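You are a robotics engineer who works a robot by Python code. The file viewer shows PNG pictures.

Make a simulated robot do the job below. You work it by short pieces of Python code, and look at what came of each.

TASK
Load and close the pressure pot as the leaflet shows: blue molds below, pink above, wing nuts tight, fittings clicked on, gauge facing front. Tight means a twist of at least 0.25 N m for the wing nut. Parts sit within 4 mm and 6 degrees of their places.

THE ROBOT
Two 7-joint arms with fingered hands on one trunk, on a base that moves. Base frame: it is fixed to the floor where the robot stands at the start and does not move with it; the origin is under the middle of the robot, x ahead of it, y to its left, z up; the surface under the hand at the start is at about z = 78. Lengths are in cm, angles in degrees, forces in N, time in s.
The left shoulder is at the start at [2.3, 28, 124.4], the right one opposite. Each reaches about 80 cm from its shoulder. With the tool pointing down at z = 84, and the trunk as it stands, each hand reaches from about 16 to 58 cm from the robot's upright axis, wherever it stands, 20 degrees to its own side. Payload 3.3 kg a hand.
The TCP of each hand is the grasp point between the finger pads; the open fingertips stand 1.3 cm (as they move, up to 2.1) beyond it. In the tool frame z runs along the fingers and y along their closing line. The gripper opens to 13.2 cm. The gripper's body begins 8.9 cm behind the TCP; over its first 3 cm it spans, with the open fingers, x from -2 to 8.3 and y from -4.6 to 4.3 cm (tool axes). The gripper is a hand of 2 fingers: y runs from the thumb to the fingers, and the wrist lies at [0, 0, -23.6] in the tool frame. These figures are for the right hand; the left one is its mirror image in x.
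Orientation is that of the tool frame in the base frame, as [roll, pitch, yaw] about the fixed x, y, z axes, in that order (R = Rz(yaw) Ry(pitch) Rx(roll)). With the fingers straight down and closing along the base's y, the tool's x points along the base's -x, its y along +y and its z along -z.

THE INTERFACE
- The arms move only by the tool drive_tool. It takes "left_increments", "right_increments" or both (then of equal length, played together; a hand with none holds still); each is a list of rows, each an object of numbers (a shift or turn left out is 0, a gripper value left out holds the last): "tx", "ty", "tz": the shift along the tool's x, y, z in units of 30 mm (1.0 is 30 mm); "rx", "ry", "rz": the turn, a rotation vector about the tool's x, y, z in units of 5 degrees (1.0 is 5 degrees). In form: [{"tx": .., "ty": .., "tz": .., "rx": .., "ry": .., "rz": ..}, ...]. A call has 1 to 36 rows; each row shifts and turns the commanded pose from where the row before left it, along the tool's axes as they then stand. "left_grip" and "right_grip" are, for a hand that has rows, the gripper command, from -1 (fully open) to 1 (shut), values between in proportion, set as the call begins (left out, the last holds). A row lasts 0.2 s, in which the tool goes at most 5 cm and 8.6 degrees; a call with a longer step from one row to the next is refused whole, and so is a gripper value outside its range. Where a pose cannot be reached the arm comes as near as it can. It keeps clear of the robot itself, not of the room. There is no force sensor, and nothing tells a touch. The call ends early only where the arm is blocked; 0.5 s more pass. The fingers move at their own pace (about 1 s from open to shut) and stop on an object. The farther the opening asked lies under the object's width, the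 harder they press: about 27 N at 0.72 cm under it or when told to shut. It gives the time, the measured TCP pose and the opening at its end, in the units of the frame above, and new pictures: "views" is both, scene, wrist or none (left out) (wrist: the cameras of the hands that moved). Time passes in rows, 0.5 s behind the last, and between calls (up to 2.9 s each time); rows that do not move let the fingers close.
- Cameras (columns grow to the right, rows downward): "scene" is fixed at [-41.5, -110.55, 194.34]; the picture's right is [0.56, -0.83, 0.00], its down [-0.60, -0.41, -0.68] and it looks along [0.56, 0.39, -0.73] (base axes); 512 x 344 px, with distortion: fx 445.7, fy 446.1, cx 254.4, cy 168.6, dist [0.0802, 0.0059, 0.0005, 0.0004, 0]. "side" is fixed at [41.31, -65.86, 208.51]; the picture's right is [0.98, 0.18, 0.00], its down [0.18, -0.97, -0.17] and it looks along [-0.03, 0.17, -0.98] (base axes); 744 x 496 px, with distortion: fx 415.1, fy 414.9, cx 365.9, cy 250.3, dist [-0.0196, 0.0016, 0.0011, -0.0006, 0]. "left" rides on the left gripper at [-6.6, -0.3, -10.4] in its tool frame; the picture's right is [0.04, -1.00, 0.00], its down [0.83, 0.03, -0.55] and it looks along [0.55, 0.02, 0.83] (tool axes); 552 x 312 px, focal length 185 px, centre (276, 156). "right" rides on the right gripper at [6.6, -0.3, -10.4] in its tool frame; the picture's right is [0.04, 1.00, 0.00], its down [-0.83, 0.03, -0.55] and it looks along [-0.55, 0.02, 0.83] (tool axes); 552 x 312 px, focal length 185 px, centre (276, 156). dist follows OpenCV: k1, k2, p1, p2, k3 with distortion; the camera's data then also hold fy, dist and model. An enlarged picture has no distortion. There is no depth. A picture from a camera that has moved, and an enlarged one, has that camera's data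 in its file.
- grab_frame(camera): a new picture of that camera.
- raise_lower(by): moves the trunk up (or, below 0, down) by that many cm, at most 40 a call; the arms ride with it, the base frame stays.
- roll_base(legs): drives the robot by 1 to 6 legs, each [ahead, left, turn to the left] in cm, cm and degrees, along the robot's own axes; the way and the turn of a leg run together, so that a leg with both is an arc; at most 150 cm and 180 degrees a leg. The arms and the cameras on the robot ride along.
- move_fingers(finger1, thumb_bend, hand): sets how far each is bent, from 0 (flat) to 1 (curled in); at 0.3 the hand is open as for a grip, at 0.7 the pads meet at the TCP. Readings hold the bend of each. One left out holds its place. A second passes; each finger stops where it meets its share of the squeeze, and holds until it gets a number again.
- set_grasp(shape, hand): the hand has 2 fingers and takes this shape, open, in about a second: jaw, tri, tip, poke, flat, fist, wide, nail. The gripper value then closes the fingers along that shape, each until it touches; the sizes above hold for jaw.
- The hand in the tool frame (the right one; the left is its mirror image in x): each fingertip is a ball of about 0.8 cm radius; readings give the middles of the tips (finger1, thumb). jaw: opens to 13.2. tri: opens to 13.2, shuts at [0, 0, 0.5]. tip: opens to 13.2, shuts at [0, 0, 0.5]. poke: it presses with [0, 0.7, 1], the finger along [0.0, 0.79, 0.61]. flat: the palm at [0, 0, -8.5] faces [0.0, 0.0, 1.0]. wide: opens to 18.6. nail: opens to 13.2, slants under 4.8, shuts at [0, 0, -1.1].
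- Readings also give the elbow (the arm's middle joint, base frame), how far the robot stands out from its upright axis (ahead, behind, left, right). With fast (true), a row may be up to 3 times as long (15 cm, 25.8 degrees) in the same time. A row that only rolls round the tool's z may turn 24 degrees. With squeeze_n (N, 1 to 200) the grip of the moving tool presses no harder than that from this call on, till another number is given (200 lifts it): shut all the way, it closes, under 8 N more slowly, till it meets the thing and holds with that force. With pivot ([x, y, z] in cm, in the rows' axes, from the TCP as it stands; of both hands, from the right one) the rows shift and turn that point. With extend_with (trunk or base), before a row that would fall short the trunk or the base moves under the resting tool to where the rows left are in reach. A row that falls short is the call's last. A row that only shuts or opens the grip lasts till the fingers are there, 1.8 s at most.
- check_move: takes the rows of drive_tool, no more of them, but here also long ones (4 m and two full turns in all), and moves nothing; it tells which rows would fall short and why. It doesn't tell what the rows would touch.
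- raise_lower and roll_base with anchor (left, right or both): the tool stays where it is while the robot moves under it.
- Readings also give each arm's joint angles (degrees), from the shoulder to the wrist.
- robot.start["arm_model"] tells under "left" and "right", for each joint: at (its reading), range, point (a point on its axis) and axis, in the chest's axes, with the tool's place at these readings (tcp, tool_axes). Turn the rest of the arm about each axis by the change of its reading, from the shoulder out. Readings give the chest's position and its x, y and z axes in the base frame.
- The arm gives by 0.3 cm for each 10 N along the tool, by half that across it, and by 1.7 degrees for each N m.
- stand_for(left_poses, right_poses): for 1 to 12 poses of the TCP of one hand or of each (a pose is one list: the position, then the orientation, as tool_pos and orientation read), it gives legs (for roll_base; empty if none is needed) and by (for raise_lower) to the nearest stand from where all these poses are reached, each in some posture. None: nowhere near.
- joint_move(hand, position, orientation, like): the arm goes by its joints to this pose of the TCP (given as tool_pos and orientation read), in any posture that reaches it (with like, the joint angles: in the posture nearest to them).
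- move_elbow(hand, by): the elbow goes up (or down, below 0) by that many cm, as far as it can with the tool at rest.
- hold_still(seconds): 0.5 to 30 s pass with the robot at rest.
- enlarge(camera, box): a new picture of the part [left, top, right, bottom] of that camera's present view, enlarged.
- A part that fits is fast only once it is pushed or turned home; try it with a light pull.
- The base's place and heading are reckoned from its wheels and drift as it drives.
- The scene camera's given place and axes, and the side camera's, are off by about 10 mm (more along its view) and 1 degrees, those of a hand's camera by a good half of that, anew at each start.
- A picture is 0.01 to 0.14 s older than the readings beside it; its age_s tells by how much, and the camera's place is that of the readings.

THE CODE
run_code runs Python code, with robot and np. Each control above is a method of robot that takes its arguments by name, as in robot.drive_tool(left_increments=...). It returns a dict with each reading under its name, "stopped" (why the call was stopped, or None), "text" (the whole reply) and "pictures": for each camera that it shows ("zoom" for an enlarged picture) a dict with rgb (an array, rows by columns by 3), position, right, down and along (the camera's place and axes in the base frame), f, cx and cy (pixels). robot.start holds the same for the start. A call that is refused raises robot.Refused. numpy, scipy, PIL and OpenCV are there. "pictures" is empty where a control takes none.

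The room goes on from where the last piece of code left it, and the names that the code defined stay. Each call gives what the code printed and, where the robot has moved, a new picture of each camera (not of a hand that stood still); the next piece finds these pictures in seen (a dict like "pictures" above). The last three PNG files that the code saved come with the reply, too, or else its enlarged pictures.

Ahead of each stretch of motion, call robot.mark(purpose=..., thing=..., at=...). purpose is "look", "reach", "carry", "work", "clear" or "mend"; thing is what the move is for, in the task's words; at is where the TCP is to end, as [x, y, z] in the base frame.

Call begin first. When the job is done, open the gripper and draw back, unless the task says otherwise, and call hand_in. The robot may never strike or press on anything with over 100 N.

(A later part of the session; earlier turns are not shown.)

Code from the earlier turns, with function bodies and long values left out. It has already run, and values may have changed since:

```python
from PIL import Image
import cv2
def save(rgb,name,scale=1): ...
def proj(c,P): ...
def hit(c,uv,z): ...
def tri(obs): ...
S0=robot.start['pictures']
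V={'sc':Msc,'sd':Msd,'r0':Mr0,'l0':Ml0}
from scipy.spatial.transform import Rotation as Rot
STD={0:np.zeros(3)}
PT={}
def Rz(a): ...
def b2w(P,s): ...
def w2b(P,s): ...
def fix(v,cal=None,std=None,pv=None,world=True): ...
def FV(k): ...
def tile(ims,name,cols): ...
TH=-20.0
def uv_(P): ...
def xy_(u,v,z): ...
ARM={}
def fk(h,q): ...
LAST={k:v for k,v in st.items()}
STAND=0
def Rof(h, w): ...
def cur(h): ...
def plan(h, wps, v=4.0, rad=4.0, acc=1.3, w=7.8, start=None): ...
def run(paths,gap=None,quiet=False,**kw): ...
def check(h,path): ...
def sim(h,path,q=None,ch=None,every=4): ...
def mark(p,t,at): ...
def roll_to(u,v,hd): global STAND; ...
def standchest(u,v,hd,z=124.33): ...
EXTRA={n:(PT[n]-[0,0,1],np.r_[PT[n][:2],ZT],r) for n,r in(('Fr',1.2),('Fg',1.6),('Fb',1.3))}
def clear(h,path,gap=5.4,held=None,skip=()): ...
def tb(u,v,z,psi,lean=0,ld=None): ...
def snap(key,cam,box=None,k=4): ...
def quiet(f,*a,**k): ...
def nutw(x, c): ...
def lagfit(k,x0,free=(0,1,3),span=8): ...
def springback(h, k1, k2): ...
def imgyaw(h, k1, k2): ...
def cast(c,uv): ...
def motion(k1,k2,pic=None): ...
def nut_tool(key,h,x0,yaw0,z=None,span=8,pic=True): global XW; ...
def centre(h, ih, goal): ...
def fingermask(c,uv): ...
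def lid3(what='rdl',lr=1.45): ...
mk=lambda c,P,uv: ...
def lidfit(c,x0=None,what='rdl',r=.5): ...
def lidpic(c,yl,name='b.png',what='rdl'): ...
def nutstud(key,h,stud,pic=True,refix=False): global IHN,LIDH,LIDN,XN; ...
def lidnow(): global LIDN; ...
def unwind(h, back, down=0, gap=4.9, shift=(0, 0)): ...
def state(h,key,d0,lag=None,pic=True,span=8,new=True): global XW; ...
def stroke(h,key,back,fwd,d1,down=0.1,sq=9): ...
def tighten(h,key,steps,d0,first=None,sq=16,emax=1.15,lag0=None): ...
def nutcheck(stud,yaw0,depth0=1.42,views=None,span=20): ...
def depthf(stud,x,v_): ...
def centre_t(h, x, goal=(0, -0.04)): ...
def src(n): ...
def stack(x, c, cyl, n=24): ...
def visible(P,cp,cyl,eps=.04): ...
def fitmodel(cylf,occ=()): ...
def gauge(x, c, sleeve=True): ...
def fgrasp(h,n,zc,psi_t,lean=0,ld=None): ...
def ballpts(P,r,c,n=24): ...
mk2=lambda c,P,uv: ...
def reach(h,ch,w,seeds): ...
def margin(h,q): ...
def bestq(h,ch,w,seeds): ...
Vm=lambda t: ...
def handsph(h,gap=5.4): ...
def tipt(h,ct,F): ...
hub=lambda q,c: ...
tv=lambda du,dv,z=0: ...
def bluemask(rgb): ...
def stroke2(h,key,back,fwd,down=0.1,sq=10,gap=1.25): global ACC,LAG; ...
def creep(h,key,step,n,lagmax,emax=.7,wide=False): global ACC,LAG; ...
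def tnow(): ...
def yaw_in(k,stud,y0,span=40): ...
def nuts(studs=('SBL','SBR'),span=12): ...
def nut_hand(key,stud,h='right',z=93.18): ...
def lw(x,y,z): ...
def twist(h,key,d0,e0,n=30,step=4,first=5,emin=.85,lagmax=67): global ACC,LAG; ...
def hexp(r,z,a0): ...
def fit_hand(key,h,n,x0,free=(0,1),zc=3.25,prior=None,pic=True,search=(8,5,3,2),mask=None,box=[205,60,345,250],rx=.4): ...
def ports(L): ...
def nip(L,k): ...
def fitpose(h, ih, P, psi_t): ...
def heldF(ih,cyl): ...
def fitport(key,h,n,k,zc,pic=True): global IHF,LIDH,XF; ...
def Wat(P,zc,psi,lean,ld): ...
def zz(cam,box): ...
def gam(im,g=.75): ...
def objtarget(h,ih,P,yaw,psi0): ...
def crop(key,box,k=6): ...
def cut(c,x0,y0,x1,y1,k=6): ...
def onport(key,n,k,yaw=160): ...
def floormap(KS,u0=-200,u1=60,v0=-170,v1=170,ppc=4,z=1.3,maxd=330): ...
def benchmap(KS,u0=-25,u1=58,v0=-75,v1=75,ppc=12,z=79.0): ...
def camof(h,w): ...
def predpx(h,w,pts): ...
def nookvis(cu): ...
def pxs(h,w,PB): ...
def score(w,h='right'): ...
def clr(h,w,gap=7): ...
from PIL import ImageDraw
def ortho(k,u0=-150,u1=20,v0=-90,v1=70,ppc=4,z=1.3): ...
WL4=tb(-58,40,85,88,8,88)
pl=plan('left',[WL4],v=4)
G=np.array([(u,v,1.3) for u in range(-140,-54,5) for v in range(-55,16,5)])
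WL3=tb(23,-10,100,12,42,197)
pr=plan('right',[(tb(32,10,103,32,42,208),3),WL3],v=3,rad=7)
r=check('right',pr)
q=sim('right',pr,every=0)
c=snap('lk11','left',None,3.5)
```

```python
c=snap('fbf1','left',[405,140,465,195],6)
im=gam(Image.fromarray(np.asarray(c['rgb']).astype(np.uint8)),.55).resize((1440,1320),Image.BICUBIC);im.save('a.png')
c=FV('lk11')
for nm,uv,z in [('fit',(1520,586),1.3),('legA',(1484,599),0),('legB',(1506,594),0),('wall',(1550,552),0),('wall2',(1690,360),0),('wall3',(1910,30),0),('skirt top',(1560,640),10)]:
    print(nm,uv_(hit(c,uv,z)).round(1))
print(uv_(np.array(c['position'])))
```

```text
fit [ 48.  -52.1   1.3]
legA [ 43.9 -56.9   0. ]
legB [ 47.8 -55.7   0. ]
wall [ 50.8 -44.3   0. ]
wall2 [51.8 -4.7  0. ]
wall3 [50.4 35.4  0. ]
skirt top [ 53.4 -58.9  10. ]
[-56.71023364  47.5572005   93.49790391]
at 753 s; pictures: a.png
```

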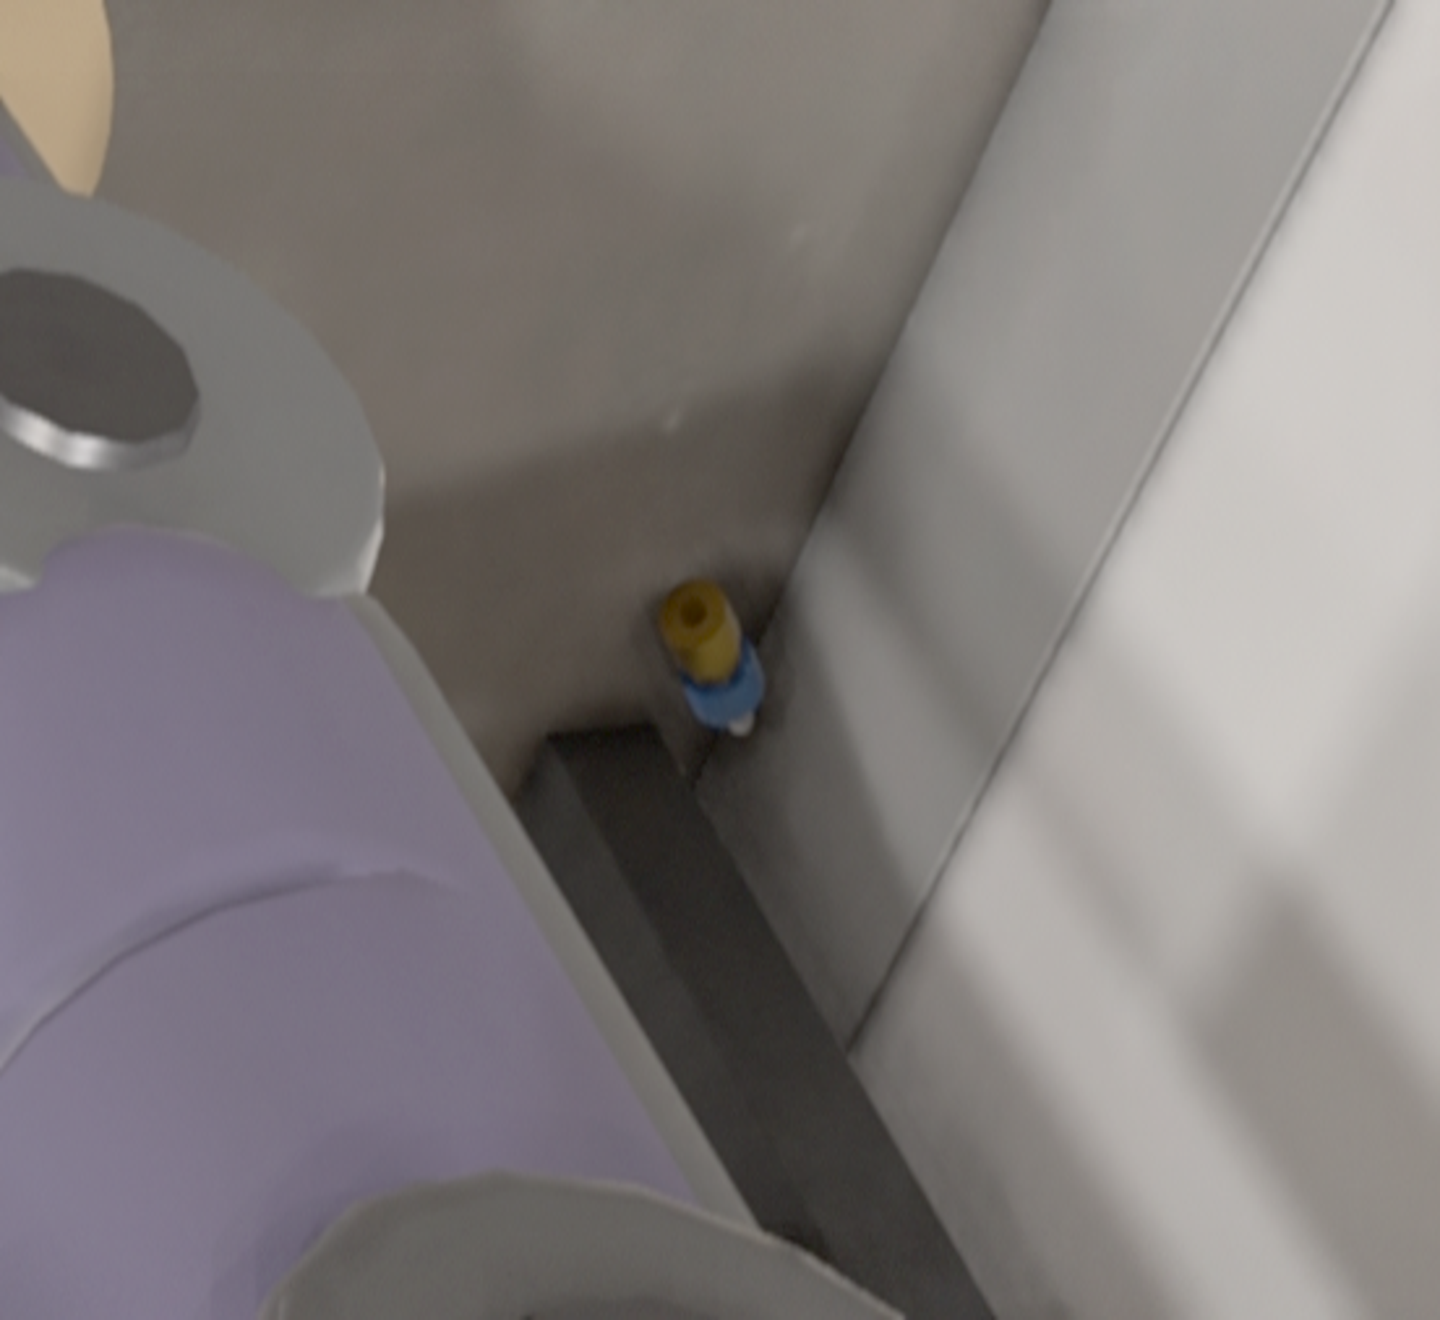

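```python
def rpy(h,w): return Rot.from_matrix(Rof(h,w[3:])).as_euler('xyz',degrees=True)
for lean in (0,25,45):
    w=tb(47,-52,2,0,lean,180);r=robot.stand_for(right_poses=[[float(a) for a in np.r_[w[:3],rpy('right',w)].round(2)]]);print(lean,w[:3].round(1),r['text'])
m=ARM['right'];print({k:(np.round(v,1).tolist() if isinstance(v,np.ndarray) else v) for k,v in m.items()})
tile([gam(zz('scene',[0,0,250,110])).resize((1000,565)),gam(zz('side',[410,0,680,140])).resize((1000,667)),gam(zz('scene',[330,180,512,344])).resize((1000,670)),gam(zz('side',[120,360,420,496])).resize((1000,667))],'a.png',2)
```

```text
0 [  61.7 -100.2    2. ] legs: None
by: None
25 [  61.7 -100.2    2. ] legs: None
by: None
45 [  61.7 -100.2    2. ] legs: None
by: None
{'at': [-30.2, 145.6, 23.3, 96.8, -60.6, 41.7, 45.4], 'lo': [-66.0, -23.0, -147.0, 2.0, -84.0, -115.0, -172.0], 'hi': [170.0, 147.0, 147.0, 144.0, 84.0, 115.0, 172.0], 'pt': [[1.6, -21.2, 0.1], [1.6, -27.8, 0.1], [5.2, -32.7, 6.4], [16.1, -43.3, 20.2], [34.5, -37.0, 15.2], [37.9, -40.4, 10.0], [38.0, -40.4, 4.5]], 'ax': [[0.0, -1.0, 0.0], [-0.9, 0.0, 0.5], [0.4, -0.6, 0.7], [-0.1, 0.8, 0.6], [0.5, -0.5, 0.7], [0.7, 0.7, 0.0], [0.0, -0.0, -1.0]], 'tcp': [38.4, -40.4, -13.6], 'R': [[-1.0, -0.0, 0.0], [-0.0, 1.0, -0.0], [-0.0, -0.0, -1.0]]}
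at 753 s; pictures: scene, side, a.png
```

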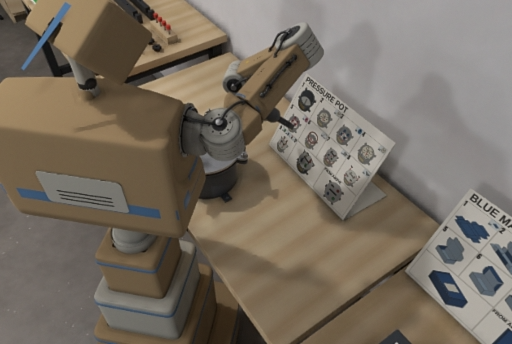

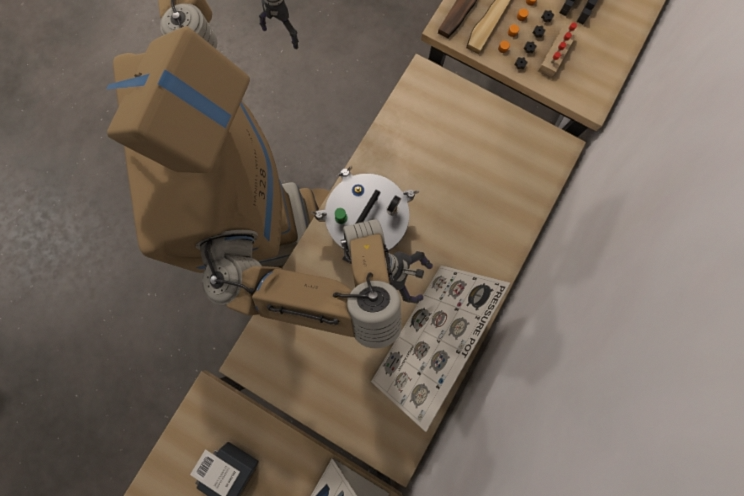

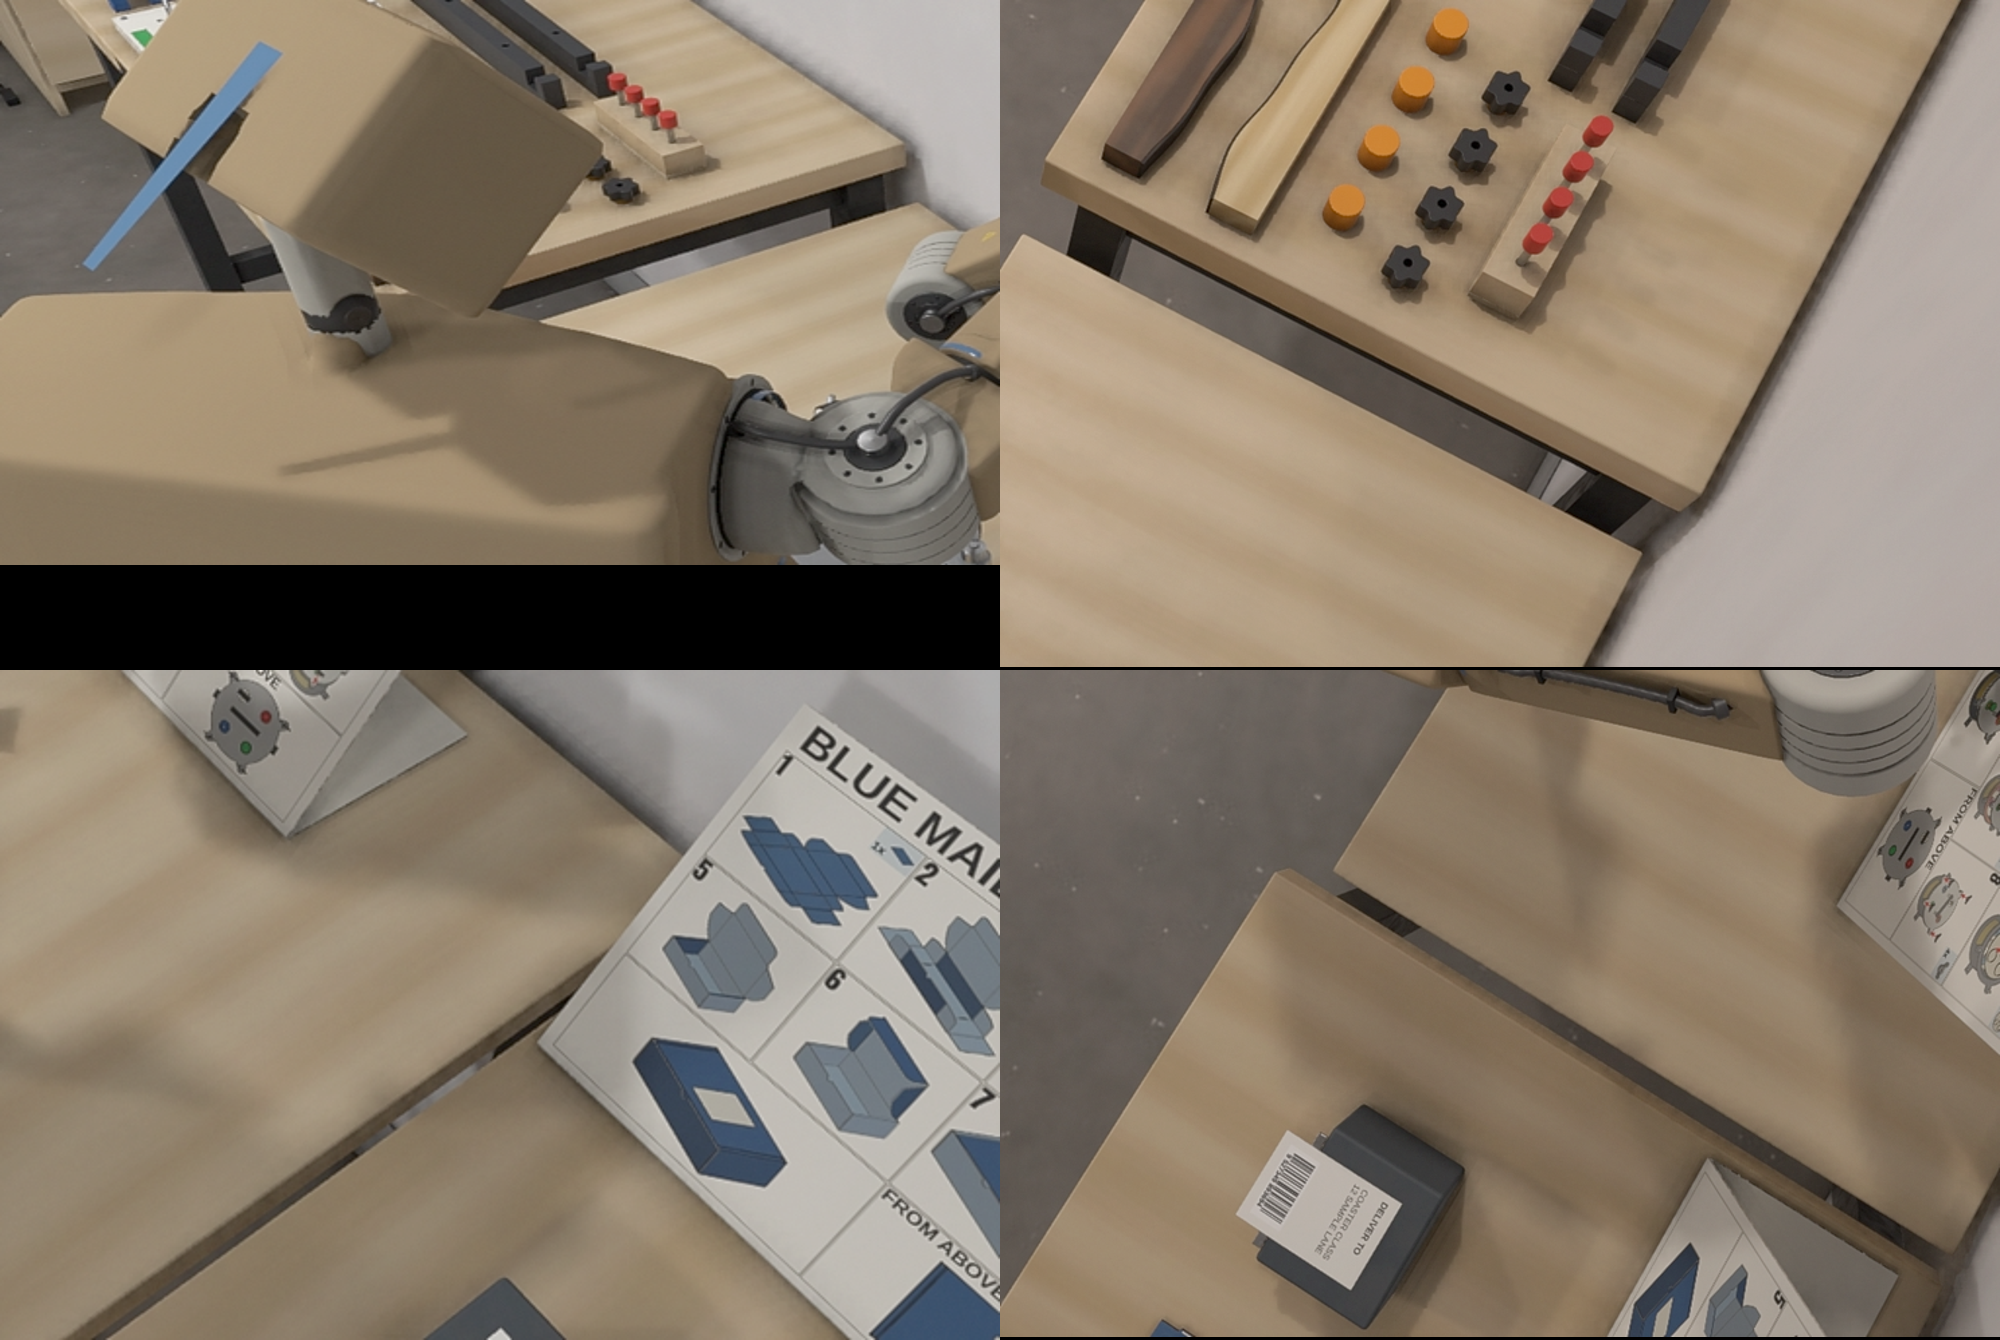

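```python
bx,by,bh=LAST['robot x, y, heading']
def rb(a,l,z): return np.r_[(Rz(bh)@[a,l,0])[:2]+[bx,by],z]
def sf(a,l,z,lean,ldr):
    an=np.radians(bh+ldr);w=np.r_[rb(a,l,z),bh+ldr+180,lean*np.cos(an),lean*np.sin(an)]
    r=robot.stand_for(right_poses=[[float(a) for a in np.r_[w[:3],rpy('right',w)].round(2)]]);print((a,l,z,lean,ldr),r['text'].replace('\n',' '))
for z in (2,10,20,30):
    sf(45,-28,z,0,180);sf(70,-28,z,30,180);sf(15,-55,z,0,90);sf(15,-75,z,28,90)
```

```text
(45, -28, 2, 0, 180) legs: None by: None
(70, -28, 2, 30, 180) legs: None by: None
(15, -55, 2, 0, 90) legs: None by: None
(15, -75, 2, 28, 90) legs: None by: None
(45, -28, 10, 0, 180) legs: None by: None
(70, -28, 10, 30, 180) legs: None by: None
(15, -55, 10, 0, 90) legs: [] by: -50.0
(15, -75, 10, 28, 90) legs: None by: None
(45, -28, 20, 0, 180) legs: [] by: -50.0
(70, -28, 20, 30, 180) legs: None by: None
(15, -55, 20, 0, 90) legs: [] by: -50.0
(15, -75, 20, 28, 90) legs: [] by: -50.0
(45, -28, 30, 0, 180) legs: [] by: -50.0
(70, -28, 30, 30, 180) legs: None by: None
(15, -55, 30, 0, 90) legs: [] by: -40.0
(15, -75, 30, 28, 90) legs: [] by: -50.0
at 753 s; pictures: scene, side
```

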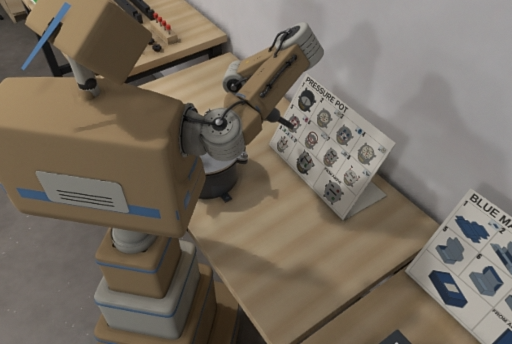

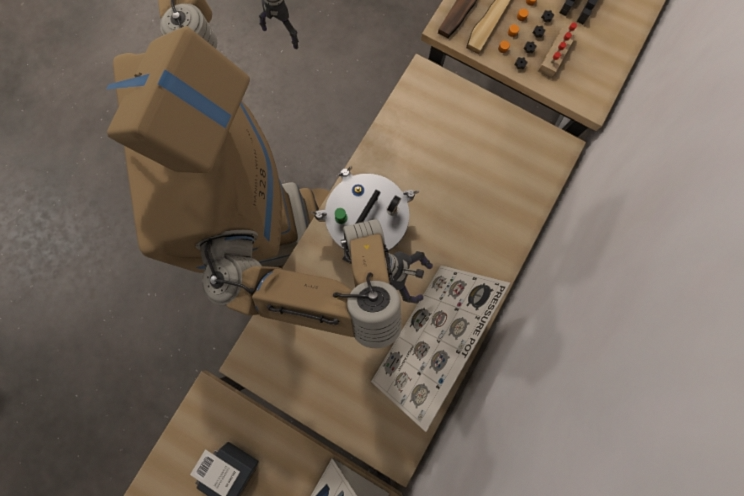

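```python
P=xy_(-5,90,90);out=[]
for k in V:
    try: c=FV(k)
    except Exception as e: continue
    d=P-np.array(c['position'])
    if d@np.array(c['along'])<5: continue
    uv=proj(c,P);H,W=c['rgb'].shape[:2]
    if 20<uv[0]<W-20 and 20<uv[1]<H-20: out.append((k,c['name'],uv_(np.array(c['position'])).round(0).tolist(),uv.round(0).tolist(),round(c['f']/np.linalg.norm(d),1)))
for o_ in out: print(o_)
# longest reach of the arm
m=ARM['right'];best=0
for q4 in np.arange(2,30,2.):
    q=np.array([0,0,0,q4,0,0,0.]);p,R,J=fk('right',q)[:3];best=max(best,np.linalg.norm(p-J[1]));print(q4,np.linalg.norm(p-J[1]).round(1),np.linalg.norm(J[5]-J[1]).round(1),end=' | ')
```

```text
('g_scene', 'scene', [-47.0, -96.0, 194.0], [348.0, 155.0], np.float64(8.2))
('m_scene', 'scene', [-47.0, -96.0, 194.0], [262.0, 114.0], np.float64(6.2))
('cs1', 'scene', [-47.0, -96.0, 194.0], [348.0, 155.0], np.float64(8.2))
2.0 79.7 56.1 | 4.0 79.8 56.2 | 6.0 79.8 56.2 | 8.0 79.9 56.3 | 10.0 79.8 56.3 | 12.0 79.8 56.3 | 14.0 79.8 56.3 | 16.0 79.7 56.2 | 18.0 79.6 56.2 | 20.0 79.5 56.1 | 22.0 79.4 56.1 | 24.0 79.2 56.0 | 26.0 79.0 55.8 | 28.0 78.8 55.7 |
at 753 s; pictures: none, as the robot has not moved
```

```python
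I=lambda k:Image.fromarray(np.asarray(V[k]['rgb']).astype(np.uint8))
a=gam(I('g_scene').crop((0,0,1000,520))).resize((1900,988));a.save('a.png')
gam(I('fw7').crop((0,520,2208,1248))).resize((1990,656)).save('b.png')
Image.fromarray(np.asarray(S0['scene']['rgb']).astype(np.uint8)).resize((1536,1032),Image.BICUBIC).save('c.png')
```

```text
at 753 s; pictures: a.png, b.png, c.png
```

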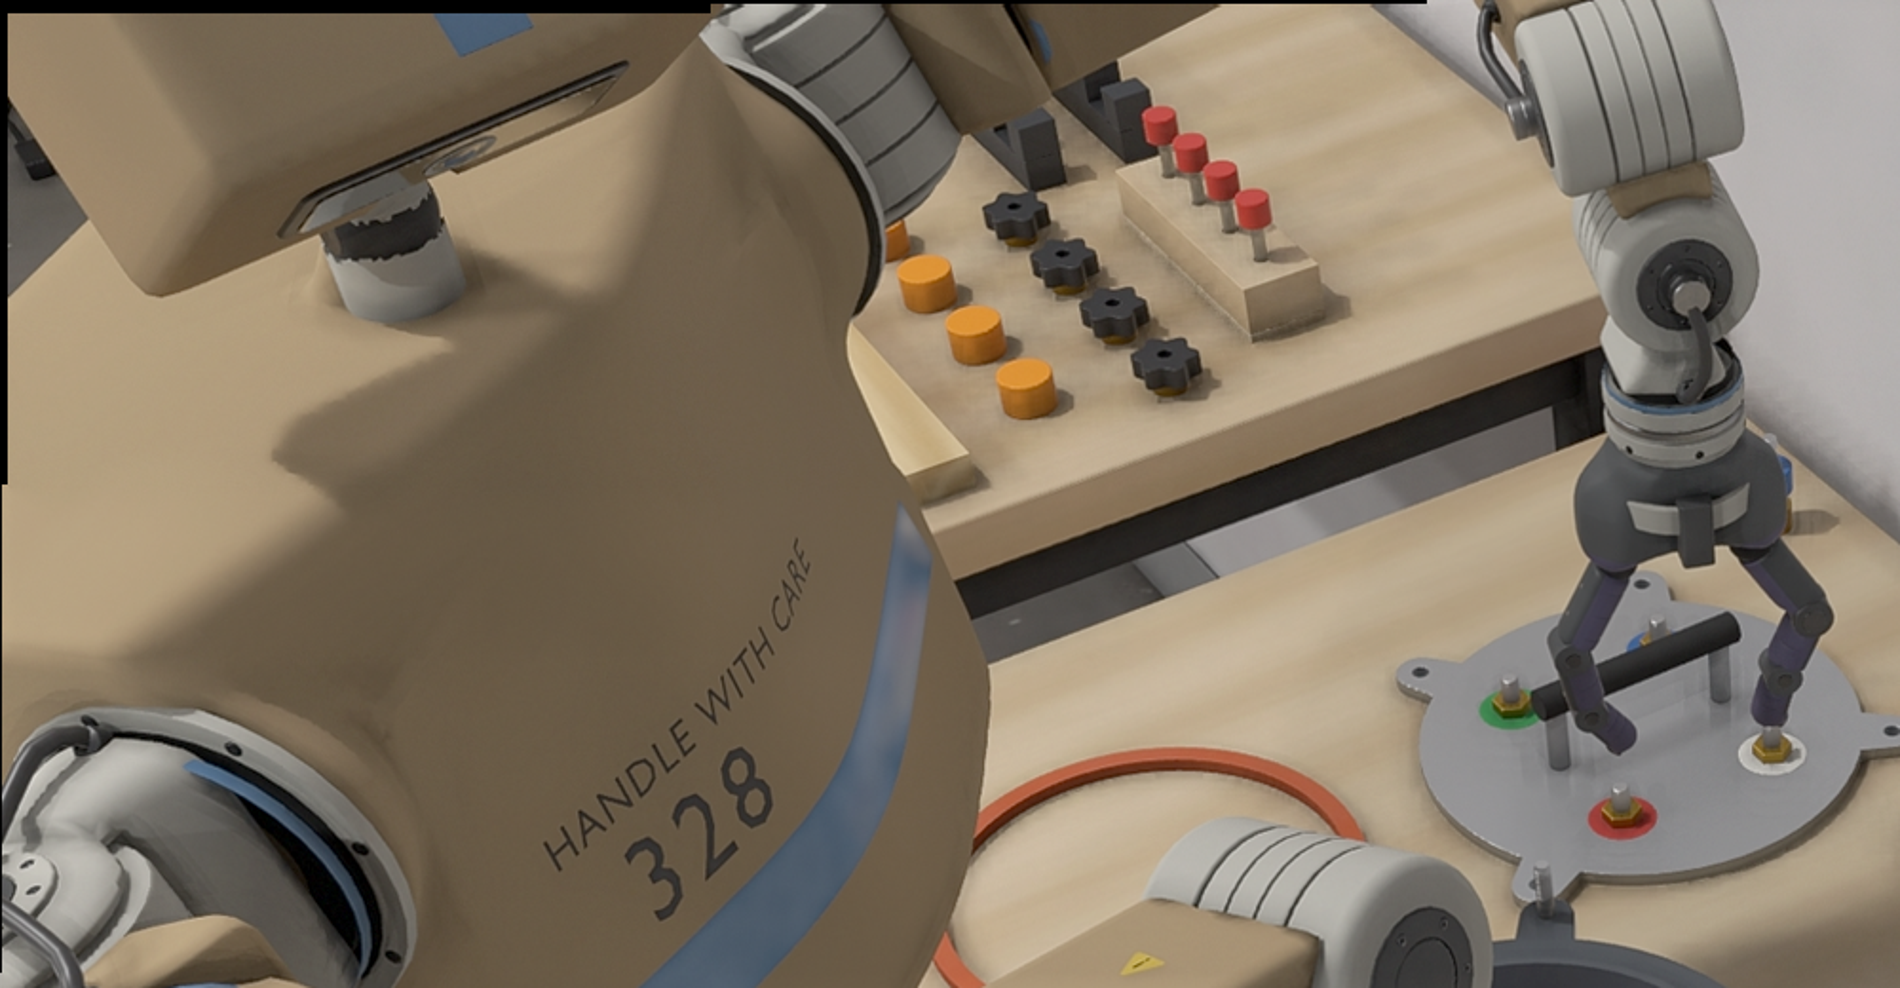

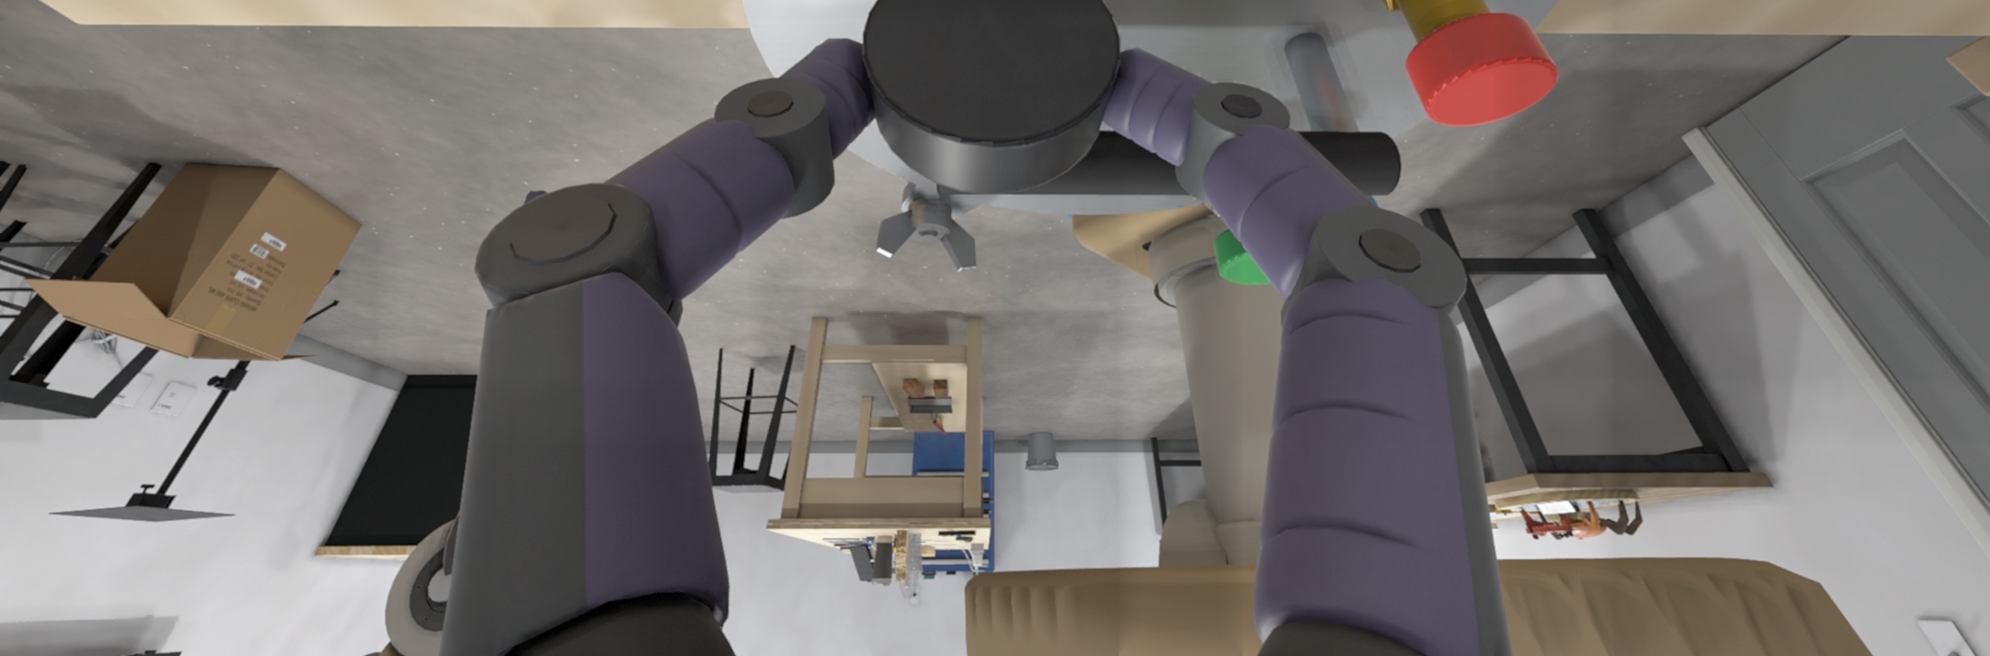

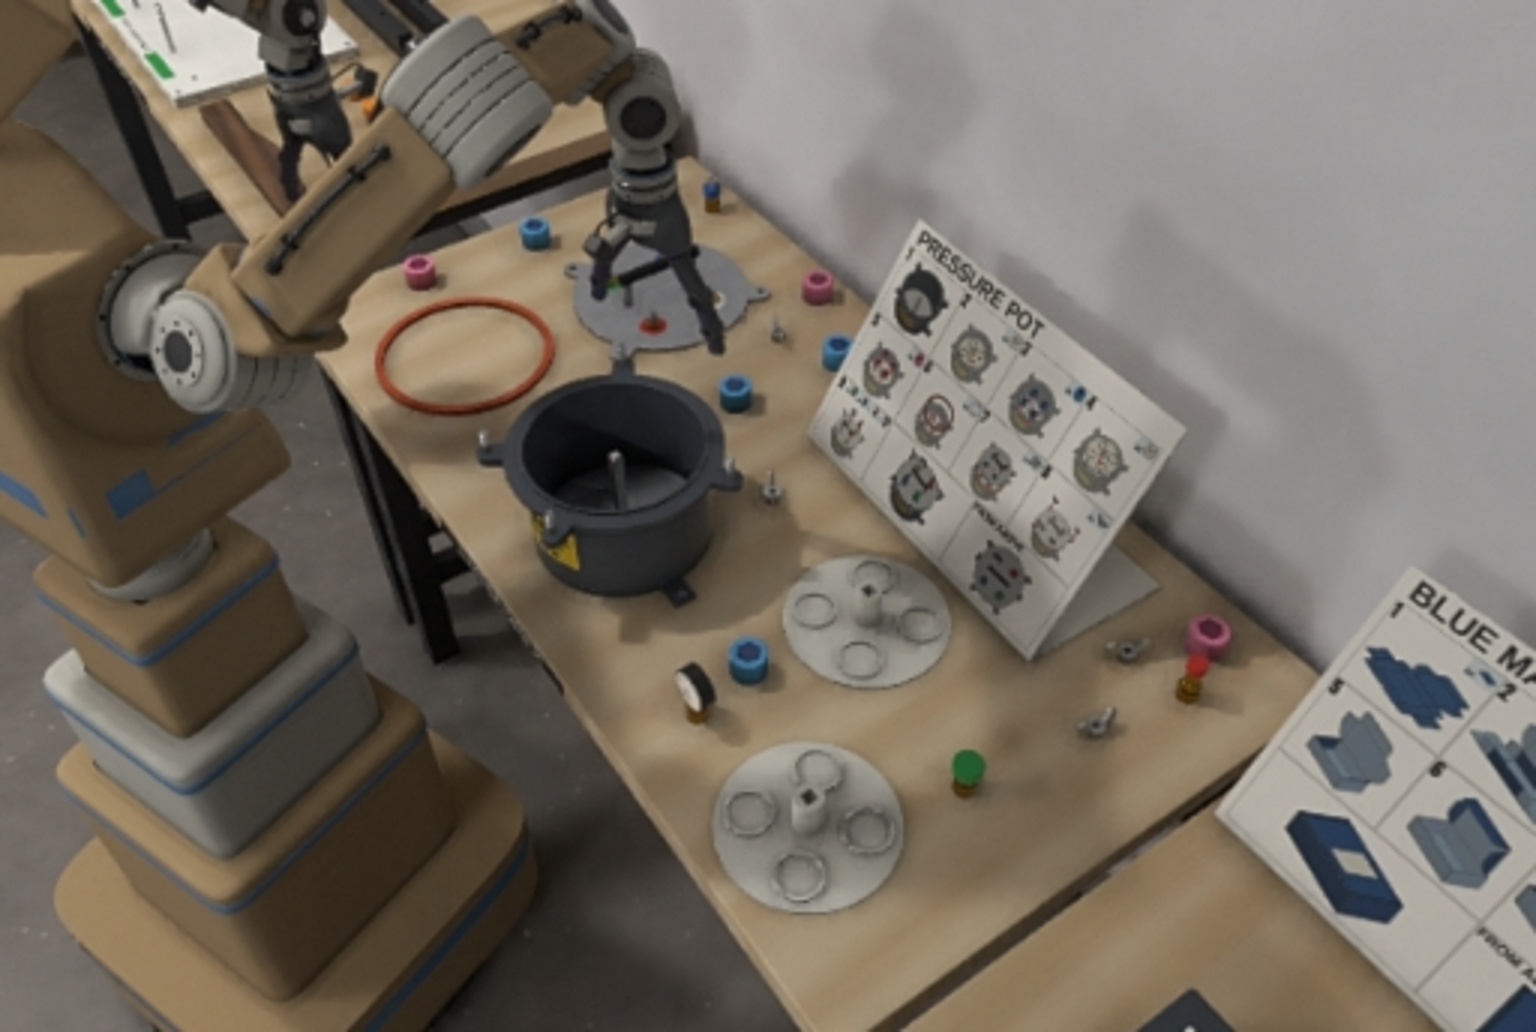

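```python
sdz=snap('nb_sd','side',[410,0,620,135],6);scz=FV('g_scene')
a=Image.fromarray(np.asarray(sdz['rgb']).astype(np.uint8));print(a.size);gam(a).save('a.png')
b=gam(I('g_scene').crop((420,40,920,320))).resize((2000,1120),Image.BICUBIC);b.save('b.png')
```

```text
(1290, 834)
at 753 s; pictures: a.png, b.png
```

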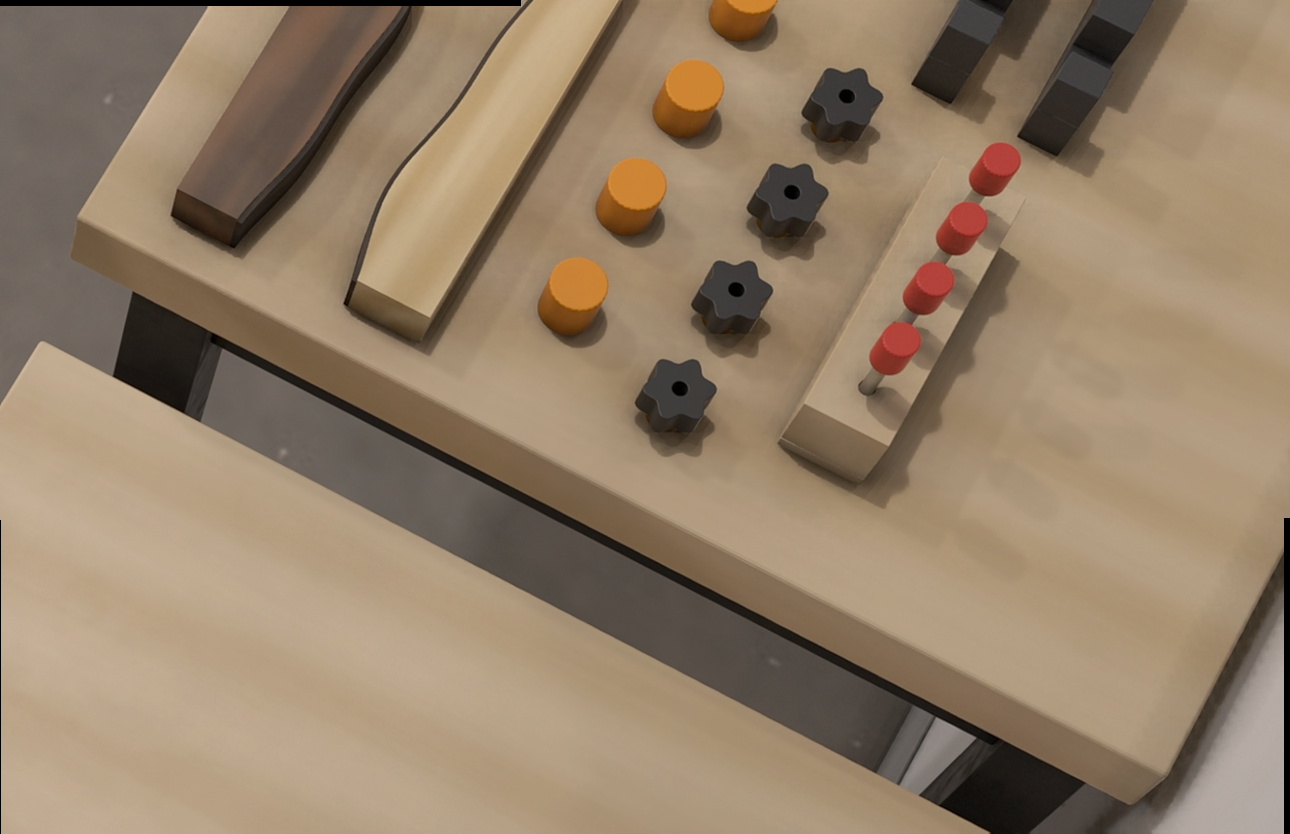

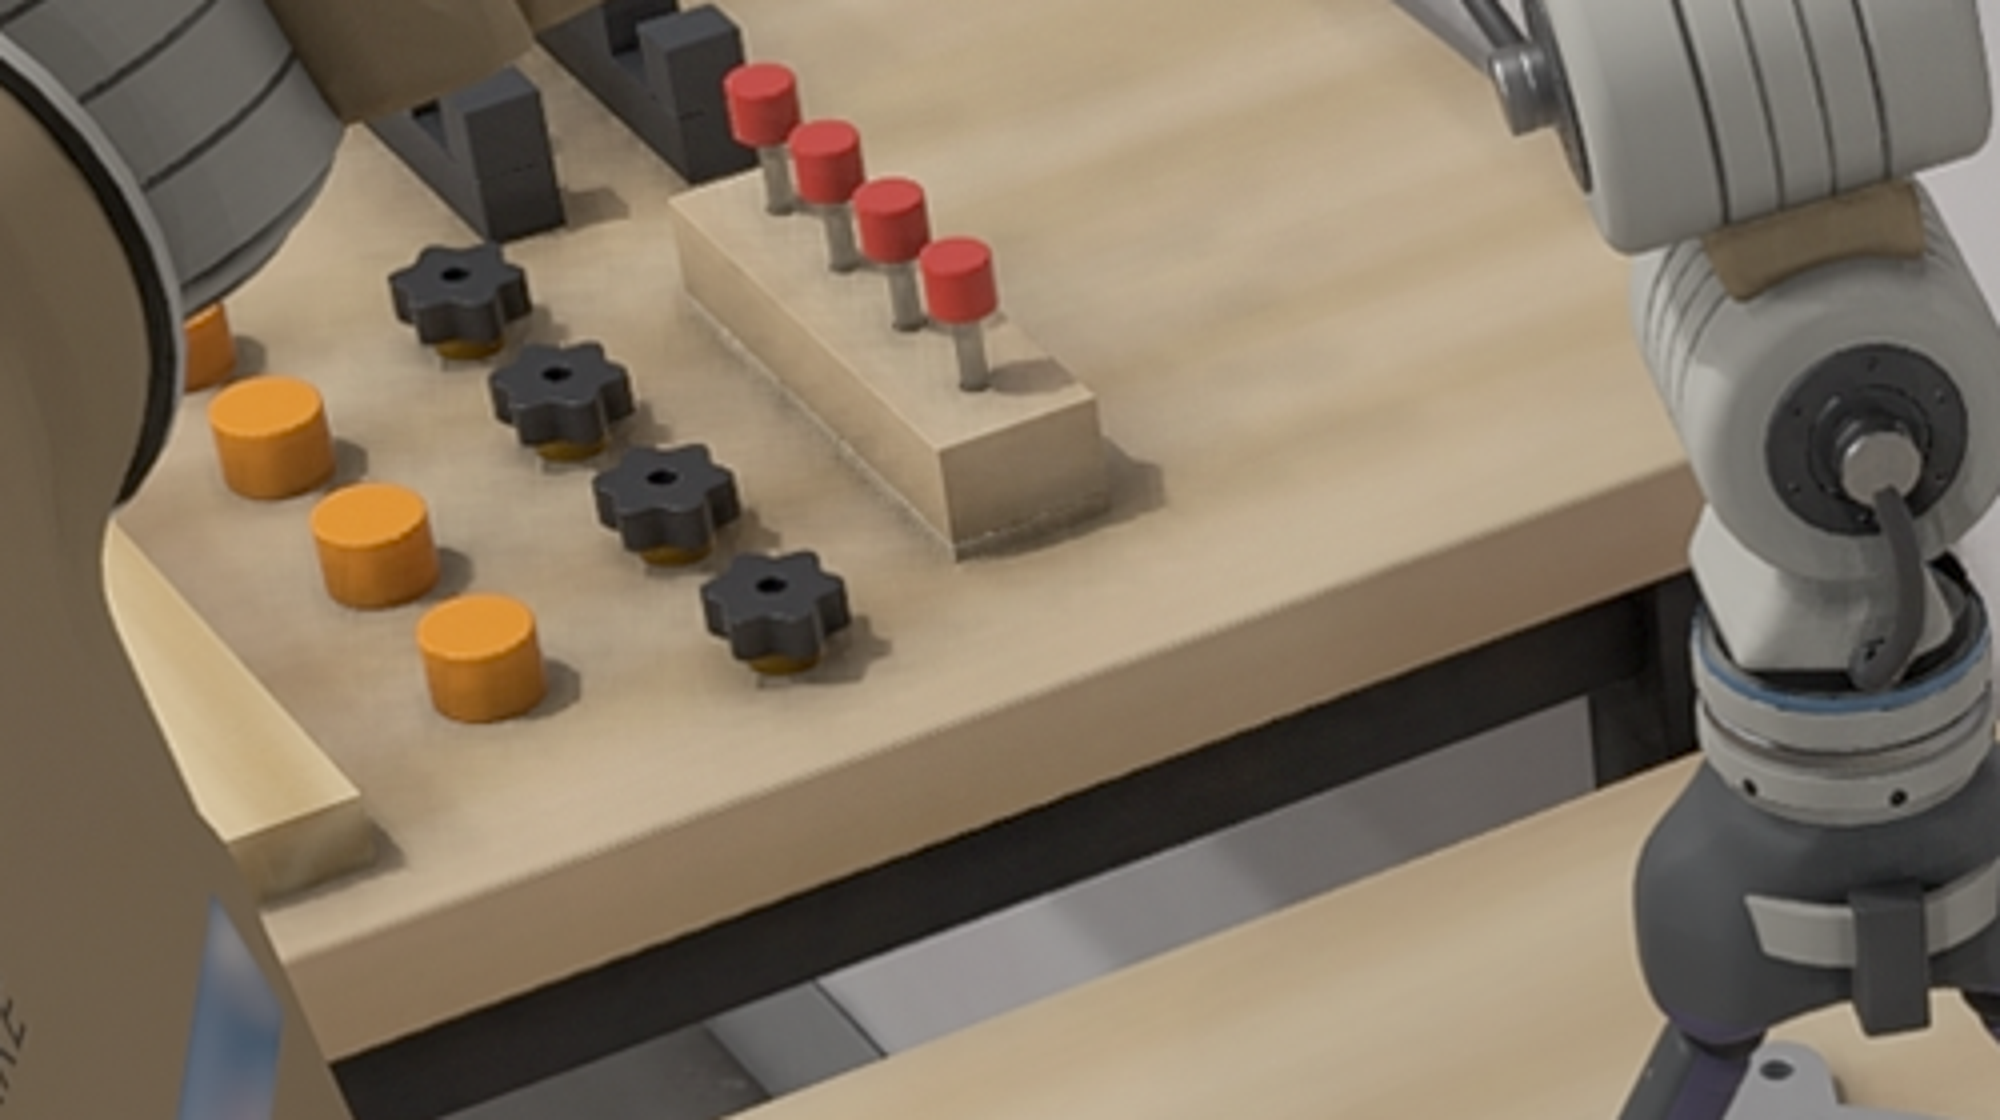

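```python
g=lambda x,y:(420+x/4,40+y/4)
for nm,a_,b_ in [('light top R',(429,317),g(358,795)),('light top L',(356,281),g(228,845)),('light bot R',(421,342),g(378,858)),('block bot L',(780,441),g(955,550)),('block top L',(803,401),g(940,450)),('block top R',(889,446),g(1092,397)),('knob',(680,388),g(770,585))]:
    p,e=tri([(sdz,a_),(scz,b_)]);print(nm,uv_(p).round(1),e)
for z in (88,90):
    print(z,[uv_(hit(sdz,a_,z)).round(1).tolist() for a_ in[(78,216),(1166,775),(172,215),(234,247)]])
s0=dict(S0['scene']);s0['name']='scene';s0=fix(s0)
print(uv_(hit(s0,(200/3,108/3),91)),uv_(hit(s0,(232/3,98/3),91)))
```

```text
light top R [ 3.5 67.2 88.2] [0.01 0.01]
light top L [-0.6 66.5 88.7] [0.26 0.26]
light bot R [ 3.7 67.2 86.2] [0.01 0.01]
block bot L [23.2 71.5 86.5] [0.03 0.03]
block top L [23.1 71.5 89.7] [0.1 0.1]
block top R [28.1 71.7 89.5] [0.04 0.04]
knob [17.1 70.2 88.1] [0. 0.]
88 [[-15.8, 63.2, 88.0], [48.9, 63.1, 88.0], [-11.4, 65.8, 88.0], [-7.6, 65.8, 88.0]]
90 [[-15.3, 61.7, 90.0], [48.4, 61.6, 90.0], [-11.0, 64.3, 90.0], [-7.2, 64.3, 90.0]]
[-12.61485809  94.51199935  91.        ] [-7.90590918 94.69354121 91.        ]
at 753 s; pictures: none, as the robot has not moved
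```

```python
ql=np.array(LAST['left_joint angles'],float)
for (u,v,hd) in [(-33,-12,20),(-33,-8,20),(-33,-6,15),(-33,-4,10),(-33,0,10)]:
    chs=standchest(u,v,hd,128.3);chs=(w2b(chs[0],STAND),Rz(-STD[STAND][2])@chs[1]);o=[]
    for w in (tb(-9.6,65,93,90,55,270),tb(-9.6,70,88.2,90,55,270),tb(-9.4,75,88,90,80,270)):
        q=bestq('left',chs,w,[ql,np.array([84,48,-118,60,-58,-11,-60.])]);o.append(None if q is None else (q.round(0).tolist(),round(margin('left',q))))
    print((u,v,hd),o)
print({k:uv_(v).round(1).tolist() for k,v in PT.items()})
```

```text
(-33, -12, 20) [([74.0, 48.0, -100.0, 62.0, -58.0, -54.0, -99.0], 26), ([66.0, 40.0, -101.0, 35.0, -36.0, -41.0, -117.0], 33), None]
(-33, -8, 20) [([77.0, 45.0, -105.0, 69.0, -71.0, -55.0, -81.0], 13), ([67.0, 44.0, -102.0, 51.0, -45.0, -50.0, -106.0], 39), None]
(-33, -6, 15) [([80.0, 50.0, -112.0, 80.0, -80.0, -54.0, -64.0], 4), ([66.0, 53.0, -101.0, 64.0, -53.0, -56.0, -94.0], 31), ([53.0, 36.0, -109.0, 31.0, -23.0, -64.0, -108.0], 29)]
(-33, -4, 10) [([87.0, 52.0, -129.0, 90.0, -84.0, -48.0, -45.0], 0), ([64.0, 60.0, -101.0, 74.0, -62.0, -59.0, -81.0], 22), ([53.0, 45.0, -108.0, 46.0, -38.0, -72.0, -90.0], 39)]
(-33, 0, 10) [([94.0, 39.0, -146.0, 98.0, -84.0, -37.0, -26.0], 0), ([68.0, 55.0, -107.0, 79.0, -76.0, -58.0, -62.0], 8), ([49.0, 47.0, -98.0, 56.0, -44.0, -83.0, -89.0], 32)]
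{'P1': [1.0, 56.6, 81.3], 'B1': [18.6, 55.6, 81.3], 'P3': [44.6, 22.0, 81.3], 'B2': [23.0, 10.5, 81.3], 'B3': [38.5, 9.3, 81.3], 'B4': [0.4, -25.2, 81.3], 'P4': [42.2, -50.7, 81.3], 'SFL': [-11.7, 7.3, 94.6], 'SFR': [-11.7, -7.3, 94.6], 'SBR': [7.9, -11.3, 94.6], 'SBL': [7.9, 11.3, 94.6], 'post': [0.0, -0.0, 90.4], 'T1': [14.9, -27.1, 83.3], 'T2': [-5.3, -43.7, 83.3], 'cTL': [41.8, -0.1, 104.6], 'cBL': [26.8, 0.4, 78.6], 'cBR': [25.4, -41.6, 78.6], 'cTR': [40.4, -42.1, 104.6], 'N1': [35.0, 18.1, 79.3], 'N2': [17.1, -5.9, 79.3], 'N3': [34.5, -46.9, 79.3], 'N4': [25.0, -51.7, 79.3], 'foot': [-0.0, -12.5, 78.7], 'Fg': [9.8, -49.1, 82.6], 'Fr': [36.0, -53.9, 83.8], 'Fb': [44.3, 48.1, 84.2], 'Kg': [-5.8, -4.9, 95.3], 'Kr': [5.8, -4.9, 95.3], 'Kw': [5.8, 4.8, 95.3], 'Kb': [-5.8, 4.8, 95.3], 'P2': [39.5, 56.3, 81.3], 'H1': [-4.2, 4.2, 84.0], 'KFR': [-4.1, -4.2, 80.0], 'HUB1': [0.0, -0.0, 84.2], 'KBR': [4.1, -4.1, 80.0], 'Fw': [-6.6, -26.7, 85.7]}
at 753 s; pictures: none, as the robot has not moved
```

```python
for n_,(a_,b_,r_) in {'nbedge':(xy_(-16,65,84.3),xy_(48,65,84.3),2.2),'nbfront':(xy_(-14.5,65,84.3),xy_(-14.5,120,84.3),2.2),'dark':(xy_(-9.6,68,87),xy_(-9.6,98,87),2),'light':(xy_(1,68,87),xy_(1,98,87),2.5)}.items(): EXTRA[n_]=(a_,b_,r_)
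WB0=tb(-9.6,65.5,92.5,90,55,270)
mark('mend','blue fitting',WB0)
roll_to(-33,-9.5,17)
WB0=tb(-9.6,65.5,92.5,90,55,270)
pl=plan('left',[tb(-20,57,95,82,38,270),(WB0,2.5)],v=4);print(len(pl),cur('left').round(1));clear('left',pl,gap=7.5);r=check('left',pl);sim('left',pl,every=3)
```

```text
leg [2.04, 4.95, -26.88] goal [  1.07 -32.88   0.  ] -2.983199680596367
None [1.23, -32.74, -3.2] [-33.9  -8.7   0. ]
left t 755.2 meas [23.74 23.12 85.02 40.99  6.03  5.11] err [0. 0. 0. 0. 0. 0.] gap 10.86 q [94.7, 87.8, -127.9, 90.3, -61.6, 5.6, -133.6] elb [10.25, 23.99, 126.79]
right t 755.2 meas [ 42.04 -70.17  99.88 -34.92 -36.53  21.44] err [0. 0. 0. 0. 0. 0.] gap 7.02 q [111.8, 30.6, -133.2, 129.6, -78.1, -40.9, -47.8] elb [26.12, -75.48, 135.74]
14 [23.7 23.1 85.  41.   6.   5.1]
clear {'nbedge': (4.9, 1, [-10.0, 66.0, 92.0]), 'nbfront': (4.9, 1, [-10.0, 66.0, 92.0]), 'dark': (4.3, 0, [-10.0, 65.0, 93.0]), 'light': (4.9, 0, [-10.0, 66.0, 92.0])}
check 14 every row is in reach
left fingertips at the last pose, as now bent (base frame): [[43.0, 32.1, 92.1], [54.9, 27.8, 92.1]]
0 [24.2 23.2 85.4 41.7  5.4  3.7] [  95.   87. -127.   92.  -63.    3. -131.] 0.0 elbow [ 10.  24. 126.]
3 [ 28.6  23.9  89.   49.4  -1.6 -11.2] [ 100.   87. -123.  105.  -70.  -16. -110.] 0.0 elbow [ 11.  24. 127.]
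6 [ 34.3  24.9  93.6  59.  -10.3 -29.9] [ 101.   75. -123.  112.  -80.  -35.  -79.] 0.01 elbow [ 16.  23. 128.]
9 [ 41.5  27.1  93.9  65.5 -15.5 -42.6] [  95.   60. -125.   96.  -77.  -44.  -68.] 0.0 elbow [ 23.  19. 127.]
12 [ 47.9  29.3  92.7  69.5 -18.4 -50.7] [  87.   48. -126.   74.  -67.  -45.  -73.] 0.0 elbow [ 27.  14. 125.]
13 [ 48.7  29.6  92.5  70.  -18.8 -51.7] [  86.   46. -126.   71.  -65.  -45.  -73.] 0.0 elbow [ 27.  14. 125.]
at 755 s; pictures: scene, right, left, side
```

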